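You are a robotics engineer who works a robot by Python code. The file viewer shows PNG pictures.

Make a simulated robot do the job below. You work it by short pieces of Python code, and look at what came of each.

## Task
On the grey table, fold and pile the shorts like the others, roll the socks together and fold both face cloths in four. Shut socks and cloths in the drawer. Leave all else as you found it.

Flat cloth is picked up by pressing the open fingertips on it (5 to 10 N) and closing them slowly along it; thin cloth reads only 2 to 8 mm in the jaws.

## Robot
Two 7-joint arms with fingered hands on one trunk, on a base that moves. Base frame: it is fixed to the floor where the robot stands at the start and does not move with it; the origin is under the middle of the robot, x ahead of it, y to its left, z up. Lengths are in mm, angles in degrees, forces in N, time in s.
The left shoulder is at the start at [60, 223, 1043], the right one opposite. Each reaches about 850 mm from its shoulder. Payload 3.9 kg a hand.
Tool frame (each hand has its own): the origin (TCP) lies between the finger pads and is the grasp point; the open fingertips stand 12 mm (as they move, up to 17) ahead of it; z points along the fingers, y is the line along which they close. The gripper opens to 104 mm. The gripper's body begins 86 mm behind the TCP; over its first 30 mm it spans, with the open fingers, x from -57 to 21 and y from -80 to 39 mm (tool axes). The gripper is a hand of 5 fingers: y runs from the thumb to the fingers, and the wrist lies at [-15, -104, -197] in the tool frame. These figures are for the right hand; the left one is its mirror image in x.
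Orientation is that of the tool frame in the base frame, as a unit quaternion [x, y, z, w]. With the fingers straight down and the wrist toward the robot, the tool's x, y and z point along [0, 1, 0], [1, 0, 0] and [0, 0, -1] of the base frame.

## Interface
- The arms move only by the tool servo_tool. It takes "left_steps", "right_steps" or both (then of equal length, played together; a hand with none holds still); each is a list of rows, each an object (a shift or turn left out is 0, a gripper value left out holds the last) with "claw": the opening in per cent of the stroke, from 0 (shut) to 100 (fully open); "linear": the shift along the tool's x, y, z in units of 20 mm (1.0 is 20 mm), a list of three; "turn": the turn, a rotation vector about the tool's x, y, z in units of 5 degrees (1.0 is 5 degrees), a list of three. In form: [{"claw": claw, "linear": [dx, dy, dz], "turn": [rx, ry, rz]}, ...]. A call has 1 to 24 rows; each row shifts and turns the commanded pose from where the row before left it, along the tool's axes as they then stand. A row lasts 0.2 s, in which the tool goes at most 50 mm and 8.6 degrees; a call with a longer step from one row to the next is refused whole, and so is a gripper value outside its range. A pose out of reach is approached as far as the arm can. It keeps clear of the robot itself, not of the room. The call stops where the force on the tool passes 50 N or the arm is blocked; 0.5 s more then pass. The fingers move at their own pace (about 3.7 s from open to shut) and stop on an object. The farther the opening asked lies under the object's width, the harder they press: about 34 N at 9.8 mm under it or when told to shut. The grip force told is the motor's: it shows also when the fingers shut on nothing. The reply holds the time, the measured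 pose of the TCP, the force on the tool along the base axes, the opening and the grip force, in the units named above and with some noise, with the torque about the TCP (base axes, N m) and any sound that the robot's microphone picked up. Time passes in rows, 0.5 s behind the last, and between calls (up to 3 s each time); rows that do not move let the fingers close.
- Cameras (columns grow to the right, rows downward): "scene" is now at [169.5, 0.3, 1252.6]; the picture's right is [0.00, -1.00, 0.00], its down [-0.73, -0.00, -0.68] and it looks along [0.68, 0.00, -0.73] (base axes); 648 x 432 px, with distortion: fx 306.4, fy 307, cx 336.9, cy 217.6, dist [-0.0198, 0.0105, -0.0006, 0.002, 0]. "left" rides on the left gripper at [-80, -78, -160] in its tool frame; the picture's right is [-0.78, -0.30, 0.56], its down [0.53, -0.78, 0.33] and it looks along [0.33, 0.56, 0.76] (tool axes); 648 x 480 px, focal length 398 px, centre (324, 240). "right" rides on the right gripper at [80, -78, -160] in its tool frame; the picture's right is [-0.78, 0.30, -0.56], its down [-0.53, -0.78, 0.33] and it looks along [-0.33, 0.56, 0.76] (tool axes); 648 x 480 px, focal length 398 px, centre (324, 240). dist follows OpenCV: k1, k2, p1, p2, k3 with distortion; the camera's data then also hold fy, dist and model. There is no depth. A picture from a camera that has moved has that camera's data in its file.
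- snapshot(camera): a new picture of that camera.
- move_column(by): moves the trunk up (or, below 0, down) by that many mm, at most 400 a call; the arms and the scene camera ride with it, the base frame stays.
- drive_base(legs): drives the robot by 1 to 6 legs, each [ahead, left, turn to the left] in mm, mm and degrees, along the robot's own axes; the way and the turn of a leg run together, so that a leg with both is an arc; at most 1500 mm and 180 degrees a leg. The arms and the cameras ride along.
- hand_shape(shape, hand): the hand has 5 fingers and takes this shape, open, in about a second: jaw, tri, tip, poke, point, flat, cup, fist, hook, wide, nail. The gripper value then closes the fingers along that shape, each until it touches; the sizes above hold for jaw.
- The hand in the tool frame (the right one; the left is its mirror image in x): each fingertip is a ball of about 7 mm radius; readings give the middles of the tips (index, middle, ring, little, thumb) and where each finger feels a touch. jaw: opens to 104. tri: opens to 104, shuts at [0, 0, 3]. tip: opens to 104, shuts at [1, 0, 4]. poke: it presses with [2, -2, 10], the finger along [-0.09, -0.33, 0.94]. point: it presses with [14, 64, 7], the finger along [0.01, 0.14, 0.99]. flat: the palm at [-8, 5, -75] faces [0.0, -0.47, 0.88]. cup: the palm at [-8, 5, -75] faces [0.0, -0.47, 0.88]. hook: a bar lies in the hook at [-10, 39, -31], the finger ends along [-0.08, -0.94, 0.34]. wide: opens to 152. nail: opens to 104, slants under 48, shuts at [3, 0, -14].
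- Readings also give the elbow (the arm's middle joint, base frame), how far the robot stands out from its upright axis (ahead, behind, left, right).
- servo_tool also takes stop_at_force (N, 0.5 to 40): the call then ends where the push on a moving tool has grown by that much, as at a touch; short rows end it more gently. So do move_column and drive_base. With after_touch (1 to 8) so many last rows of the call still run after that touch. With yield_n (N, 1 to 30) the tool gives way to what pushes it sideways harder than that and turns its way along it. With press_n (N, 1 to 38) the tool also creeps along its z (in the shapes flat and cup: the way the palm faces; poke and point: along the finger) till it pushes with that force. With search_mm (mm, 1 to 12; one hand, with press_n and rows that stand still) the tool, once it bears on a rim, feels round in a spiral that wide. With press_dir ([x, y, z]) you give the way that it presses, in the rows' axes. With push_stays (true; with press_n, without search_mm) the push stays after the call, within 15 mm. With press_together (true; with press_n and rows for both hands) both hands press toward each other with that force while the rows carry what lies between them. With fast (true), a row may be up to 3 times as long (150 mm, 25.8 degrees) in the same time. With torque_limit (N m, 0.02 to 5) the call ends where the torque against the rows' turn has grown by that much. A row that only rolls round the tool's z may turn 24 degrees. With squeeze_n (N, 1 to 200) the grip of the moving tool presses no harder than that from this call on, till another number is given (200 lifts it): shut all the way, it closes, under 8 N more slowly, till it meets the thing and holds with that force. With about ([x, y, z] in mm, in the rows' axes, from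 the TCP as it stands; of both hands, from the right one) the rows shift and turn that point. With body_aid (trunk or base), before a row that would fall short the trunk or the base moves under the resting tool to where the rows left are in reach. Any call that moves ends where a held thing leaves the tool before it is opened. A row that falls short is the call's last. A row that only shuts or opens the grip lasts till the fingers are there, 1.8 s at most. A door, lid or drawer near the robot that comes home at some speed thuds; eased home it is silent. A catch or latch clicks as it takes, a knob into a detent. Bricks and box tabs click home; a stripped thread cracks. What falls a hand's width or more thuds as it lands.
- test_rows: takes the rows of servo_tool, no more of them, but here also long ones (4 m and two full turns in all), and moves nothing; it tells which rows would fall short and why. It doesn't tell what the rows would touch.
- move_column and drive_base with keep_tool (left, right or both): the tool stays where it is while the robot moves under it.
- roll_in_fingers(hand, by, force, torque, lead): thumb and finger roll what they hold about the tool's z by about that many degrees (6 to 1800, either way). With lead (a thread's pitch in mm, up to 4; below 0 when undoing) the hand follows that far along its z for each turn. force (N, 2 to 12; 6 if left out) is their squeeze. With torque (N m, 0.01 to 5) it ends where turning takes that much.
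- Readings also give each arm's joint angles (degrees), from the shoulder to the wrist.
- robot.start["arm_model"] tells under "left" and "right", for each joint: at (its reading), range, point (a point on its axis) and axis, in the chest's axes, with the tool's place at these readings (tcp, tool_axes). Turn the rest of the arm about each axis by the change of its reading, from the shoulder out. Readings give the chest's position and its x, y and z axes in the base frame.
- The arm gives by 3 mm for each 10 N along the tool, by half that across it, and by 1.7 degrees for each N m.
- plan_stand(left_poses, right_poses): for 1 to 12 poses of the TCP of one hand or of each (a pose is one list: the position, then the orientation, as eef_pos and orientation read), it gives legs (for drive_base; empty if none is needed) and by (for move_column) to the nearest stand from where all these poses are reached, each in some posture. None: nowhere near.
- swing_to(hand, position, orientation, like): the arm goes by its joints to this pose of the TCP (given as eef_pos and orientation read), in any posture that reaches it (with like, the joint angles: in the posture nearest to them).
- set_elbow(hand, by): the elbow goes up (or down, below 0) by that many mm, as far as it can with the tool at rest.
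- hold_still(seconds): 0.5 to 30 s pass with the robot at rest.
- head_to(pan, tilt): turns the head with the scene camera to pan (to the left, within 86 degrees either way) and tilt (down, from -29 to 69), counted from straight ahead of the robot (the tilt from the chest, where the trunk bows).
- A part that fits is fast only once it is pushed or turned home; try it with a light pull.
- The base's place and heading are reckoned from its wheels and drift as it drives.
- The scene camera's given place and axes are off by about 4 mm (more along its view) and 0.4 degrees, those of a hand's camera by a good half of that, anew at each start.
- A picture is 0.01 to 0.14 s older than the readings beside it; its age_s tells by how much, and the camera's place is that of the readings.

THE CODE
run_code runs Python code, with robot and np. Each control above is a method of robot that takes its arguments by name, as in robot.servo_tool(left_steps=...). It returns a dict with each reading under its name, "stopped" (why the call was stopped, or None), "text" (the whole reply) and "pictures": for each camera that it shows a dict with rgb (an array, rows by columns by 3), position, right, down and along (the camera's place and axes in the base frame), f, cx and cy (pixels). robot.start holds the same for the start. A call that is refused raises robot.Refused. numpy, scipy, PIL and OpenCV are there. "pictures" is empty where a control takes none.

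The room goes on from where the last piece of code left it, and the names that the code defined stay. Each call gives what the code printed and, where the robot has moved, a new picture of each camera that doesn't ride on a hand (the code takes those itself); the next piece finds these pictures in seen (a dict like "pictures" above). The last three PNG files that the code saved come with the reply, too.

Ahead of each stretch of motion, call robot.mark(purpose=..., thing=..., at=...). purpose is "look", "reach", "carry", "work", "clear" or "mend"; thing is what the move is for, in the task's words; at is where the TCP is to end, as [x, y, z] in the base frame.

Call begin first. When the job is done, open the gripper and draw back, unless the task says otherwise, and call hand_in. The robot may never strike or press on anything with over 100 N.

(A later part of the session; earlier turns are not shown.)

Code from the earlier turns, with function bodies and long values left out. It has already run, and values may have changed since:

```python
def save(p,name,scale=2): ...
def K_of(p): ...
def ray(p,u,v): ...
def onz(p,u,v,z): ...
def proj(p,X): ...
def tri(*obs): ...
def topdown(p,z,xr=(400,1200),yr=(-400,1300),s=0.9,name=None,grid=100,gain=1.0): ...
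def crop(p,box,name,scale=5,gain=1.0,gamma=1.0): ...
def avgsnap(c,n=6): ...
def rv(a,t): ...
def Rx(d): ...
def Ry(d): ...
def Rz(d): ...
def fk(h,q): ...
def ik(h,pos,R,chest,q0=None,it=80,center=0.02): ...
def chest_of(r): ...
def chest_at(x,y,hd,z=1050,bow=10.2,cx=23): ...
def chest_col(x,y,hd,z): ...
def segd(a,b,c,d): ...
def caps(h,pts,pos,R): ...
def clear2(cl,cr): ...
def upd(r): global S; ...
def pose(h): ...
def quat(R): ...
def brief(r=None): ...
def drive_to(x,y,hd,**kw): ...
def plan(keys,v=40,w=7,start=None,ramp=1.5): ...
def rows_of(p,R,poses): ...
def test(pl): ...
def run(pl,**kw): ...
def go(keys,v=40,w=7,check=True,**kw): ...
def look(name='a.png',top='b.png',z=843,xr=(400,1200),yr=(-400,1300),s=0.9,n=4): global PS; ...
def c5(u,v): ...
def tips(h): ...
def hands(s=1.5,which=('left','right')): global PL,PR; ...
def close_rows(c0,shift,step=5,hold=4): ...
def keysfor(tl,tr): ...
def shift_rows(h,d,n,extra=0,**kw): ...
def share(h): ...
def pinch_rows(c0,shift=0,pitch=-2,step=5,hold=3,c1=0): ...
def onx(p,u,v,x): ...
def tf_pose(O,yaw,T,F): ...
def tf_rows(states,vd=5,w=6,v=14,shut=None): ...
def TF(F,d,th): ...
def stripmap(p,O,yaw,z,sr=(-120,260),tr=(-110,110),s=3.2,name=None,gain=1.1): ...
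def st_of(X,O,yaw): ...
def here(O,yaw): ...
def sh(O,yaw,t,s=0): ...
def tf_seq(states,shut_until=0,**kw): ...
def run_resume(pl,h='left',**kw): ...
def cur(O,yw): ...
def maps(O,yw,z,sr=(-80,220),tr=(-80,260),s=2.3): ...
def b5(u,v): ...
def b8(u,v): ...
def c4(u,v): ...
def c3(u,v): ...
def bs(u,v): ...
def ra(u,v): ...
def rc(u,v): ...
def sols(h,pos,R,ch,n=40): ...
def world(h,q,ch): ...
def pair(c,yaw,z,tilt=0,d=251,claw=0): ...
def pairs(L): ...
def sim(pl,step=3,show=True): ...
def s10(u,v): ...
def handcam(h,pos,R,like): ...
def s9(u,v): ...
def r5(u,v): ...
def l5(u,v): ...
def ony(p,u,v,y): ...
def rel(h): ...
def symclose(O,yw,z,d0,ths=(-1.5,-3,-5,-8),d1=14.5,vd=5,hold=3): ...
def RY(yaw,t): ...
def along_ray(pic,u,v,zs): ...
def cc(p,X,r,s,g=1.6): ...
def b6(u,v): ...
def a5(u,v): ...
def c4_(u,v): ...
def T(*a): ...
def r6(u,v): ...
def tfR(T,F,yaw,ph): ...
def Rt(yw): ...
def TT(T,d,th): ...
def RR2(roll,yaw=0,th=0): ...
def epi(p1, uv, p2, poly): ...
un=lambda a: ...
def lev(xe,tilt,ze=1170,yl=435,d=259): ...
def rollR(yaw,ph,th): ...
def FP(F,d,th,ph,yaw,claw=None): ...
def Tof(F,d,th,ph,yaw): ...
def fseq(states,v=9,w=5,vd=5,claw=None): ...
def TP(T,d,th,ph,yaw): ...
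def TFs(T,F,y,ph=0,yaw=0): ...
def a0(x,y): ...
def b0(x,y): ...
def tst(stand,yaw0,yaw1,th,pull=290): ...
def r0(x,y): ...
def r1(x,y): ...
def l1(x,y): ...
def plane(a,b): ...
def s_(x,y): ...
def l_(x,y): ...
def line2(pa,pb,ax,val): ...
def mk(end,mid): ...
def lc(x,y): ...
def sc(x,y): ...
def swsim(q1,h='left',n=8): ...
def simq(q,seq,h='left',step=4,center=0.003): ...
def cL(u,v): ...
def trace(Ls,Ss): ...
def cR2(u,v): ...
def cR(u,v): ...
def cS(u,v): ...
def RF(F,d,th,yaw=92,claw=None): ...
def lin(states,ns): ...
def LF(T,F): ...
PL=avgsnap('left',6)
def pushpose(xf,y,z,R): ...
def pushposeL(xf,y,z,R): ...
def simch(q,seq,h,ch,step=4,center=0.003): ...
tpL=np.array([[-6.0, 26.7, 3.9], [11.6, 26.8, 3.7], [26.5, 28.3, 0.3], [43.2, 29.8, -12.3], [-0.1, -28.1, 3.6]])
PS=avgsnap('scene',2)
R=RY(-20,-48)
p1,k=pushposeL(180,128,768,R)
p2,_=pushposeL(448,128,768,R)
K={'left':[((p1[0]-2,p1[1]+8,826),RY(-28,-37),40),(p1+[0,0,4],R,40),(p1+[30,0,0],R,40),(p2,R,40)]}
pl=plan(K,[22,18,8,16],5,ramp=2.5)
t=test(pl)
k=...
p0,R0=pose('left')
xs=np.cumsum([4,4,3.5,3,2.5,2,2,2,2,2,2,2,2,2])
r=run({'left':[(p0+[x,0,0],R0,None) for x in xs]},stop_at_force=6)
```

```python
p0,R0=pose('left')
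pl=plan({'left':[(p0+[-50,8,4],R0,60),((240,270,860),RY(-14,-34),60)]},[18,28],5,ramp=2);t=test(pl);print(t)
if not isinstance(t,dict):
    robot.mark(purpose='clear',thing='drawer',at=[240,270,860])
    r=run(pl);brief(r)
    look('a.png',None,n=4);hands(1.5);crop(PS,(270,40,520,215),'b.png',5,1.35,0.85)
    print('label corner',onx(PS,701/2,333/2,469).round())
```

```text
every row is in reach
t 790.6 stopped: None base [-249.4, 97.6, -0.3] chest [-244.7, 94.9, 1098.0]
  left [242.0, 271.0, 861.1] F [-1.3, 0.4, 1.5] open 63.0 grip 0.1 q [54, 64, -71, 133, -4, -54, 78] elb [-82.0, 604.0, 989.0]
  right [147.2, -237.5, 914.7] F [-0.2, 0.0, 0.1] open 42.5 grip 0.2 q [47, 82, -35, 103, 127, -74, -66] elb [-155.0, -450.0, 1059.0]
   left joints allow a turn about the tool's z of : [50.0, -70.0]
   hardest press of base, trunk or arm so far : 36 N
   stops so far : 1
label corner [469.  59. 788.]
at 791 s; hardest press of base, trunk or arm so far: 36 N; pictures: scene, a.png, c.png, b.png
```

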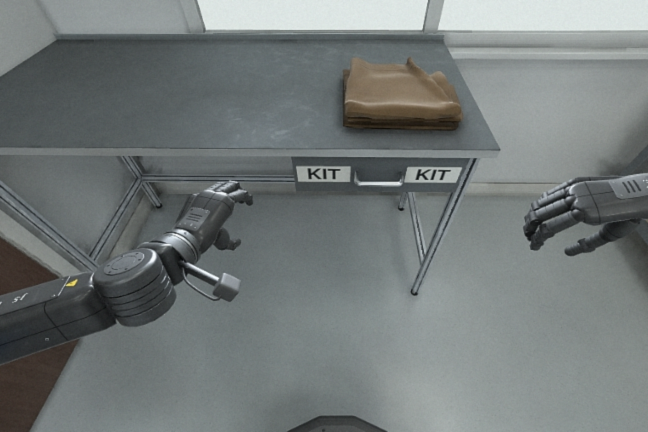

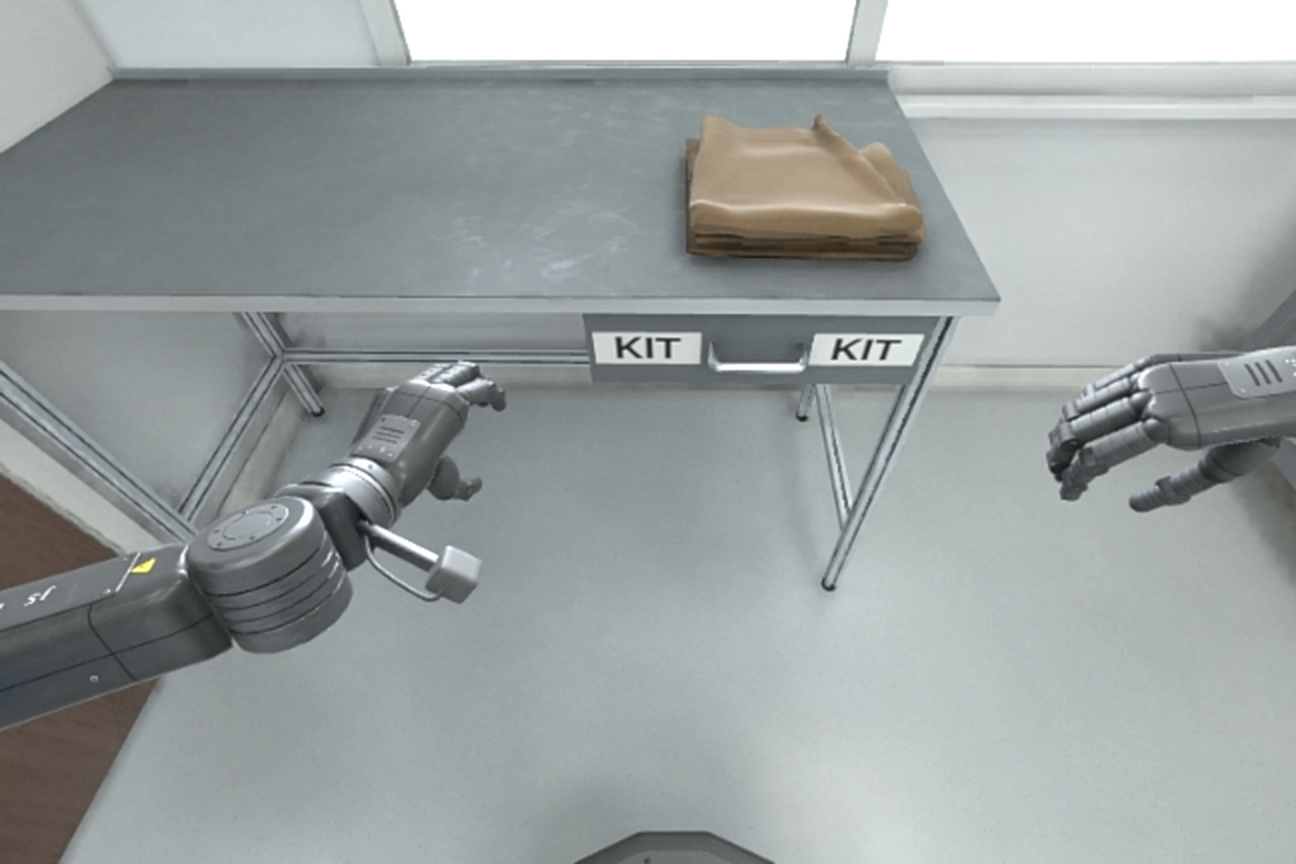

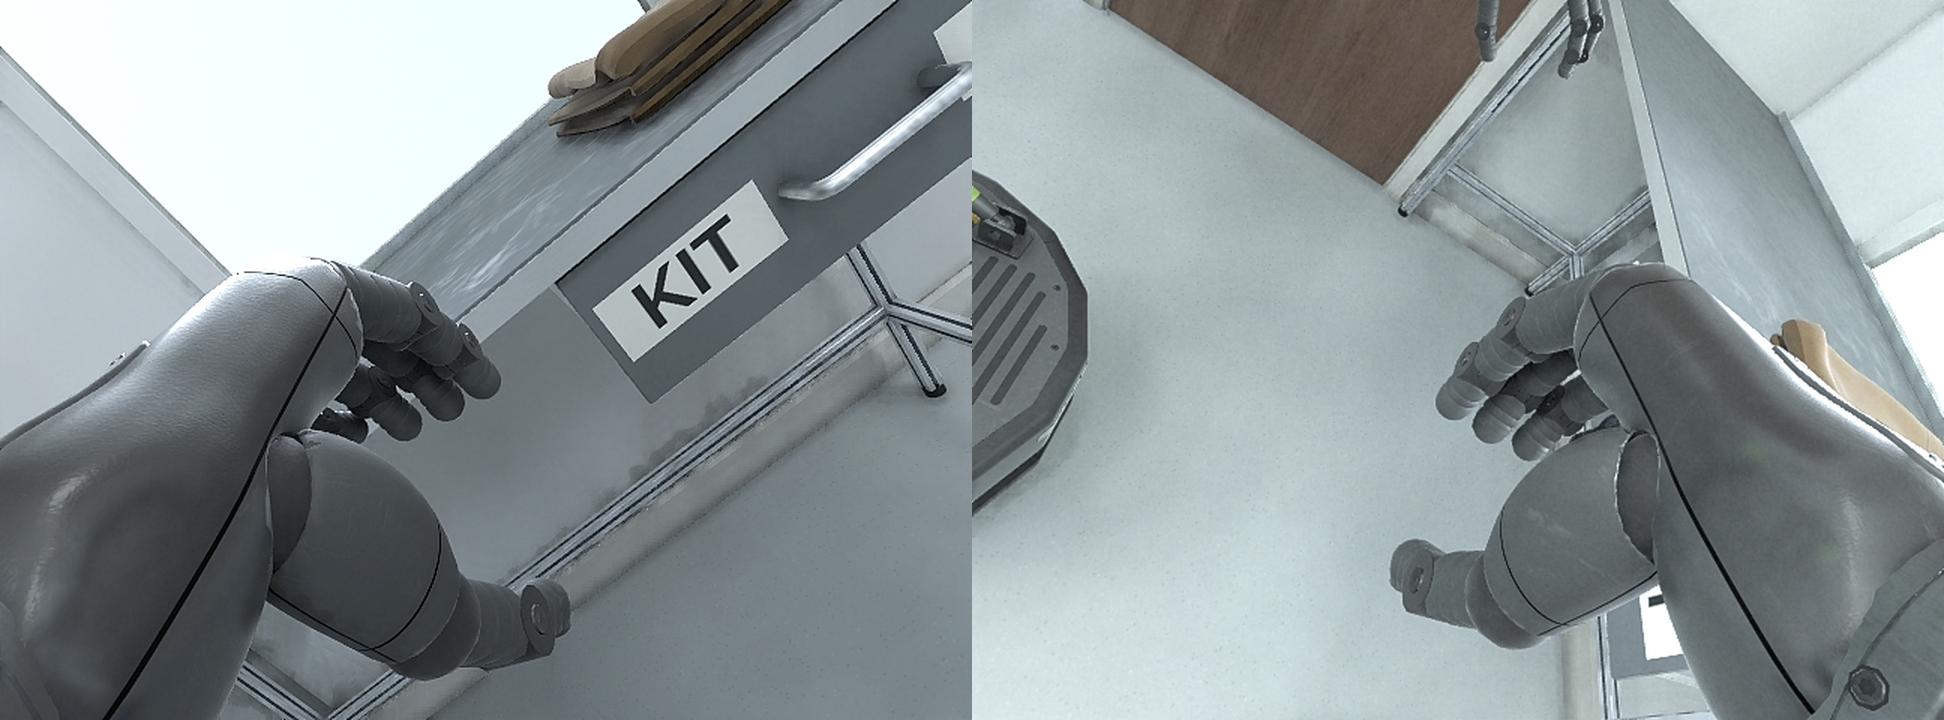

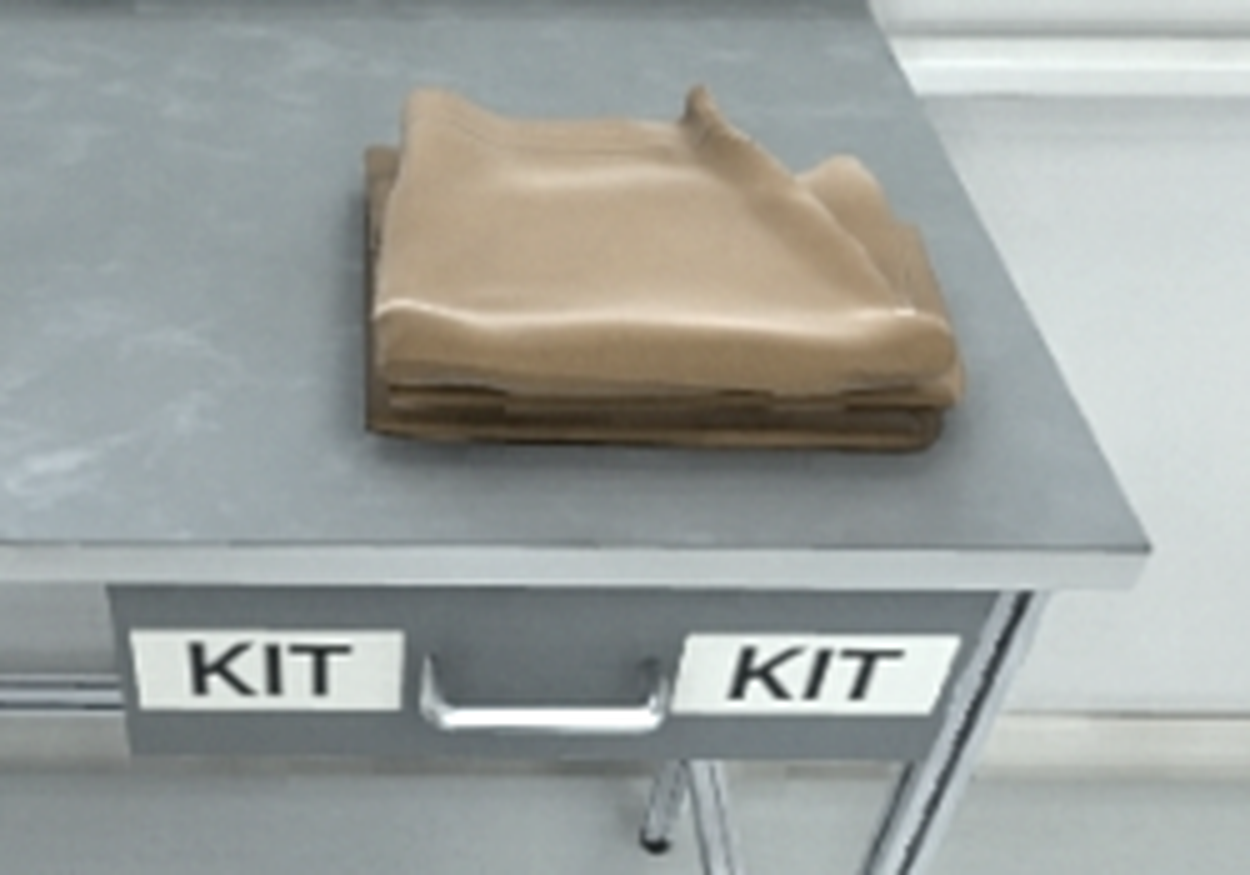

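Request:
hand_in()

```text
Handed in.
```

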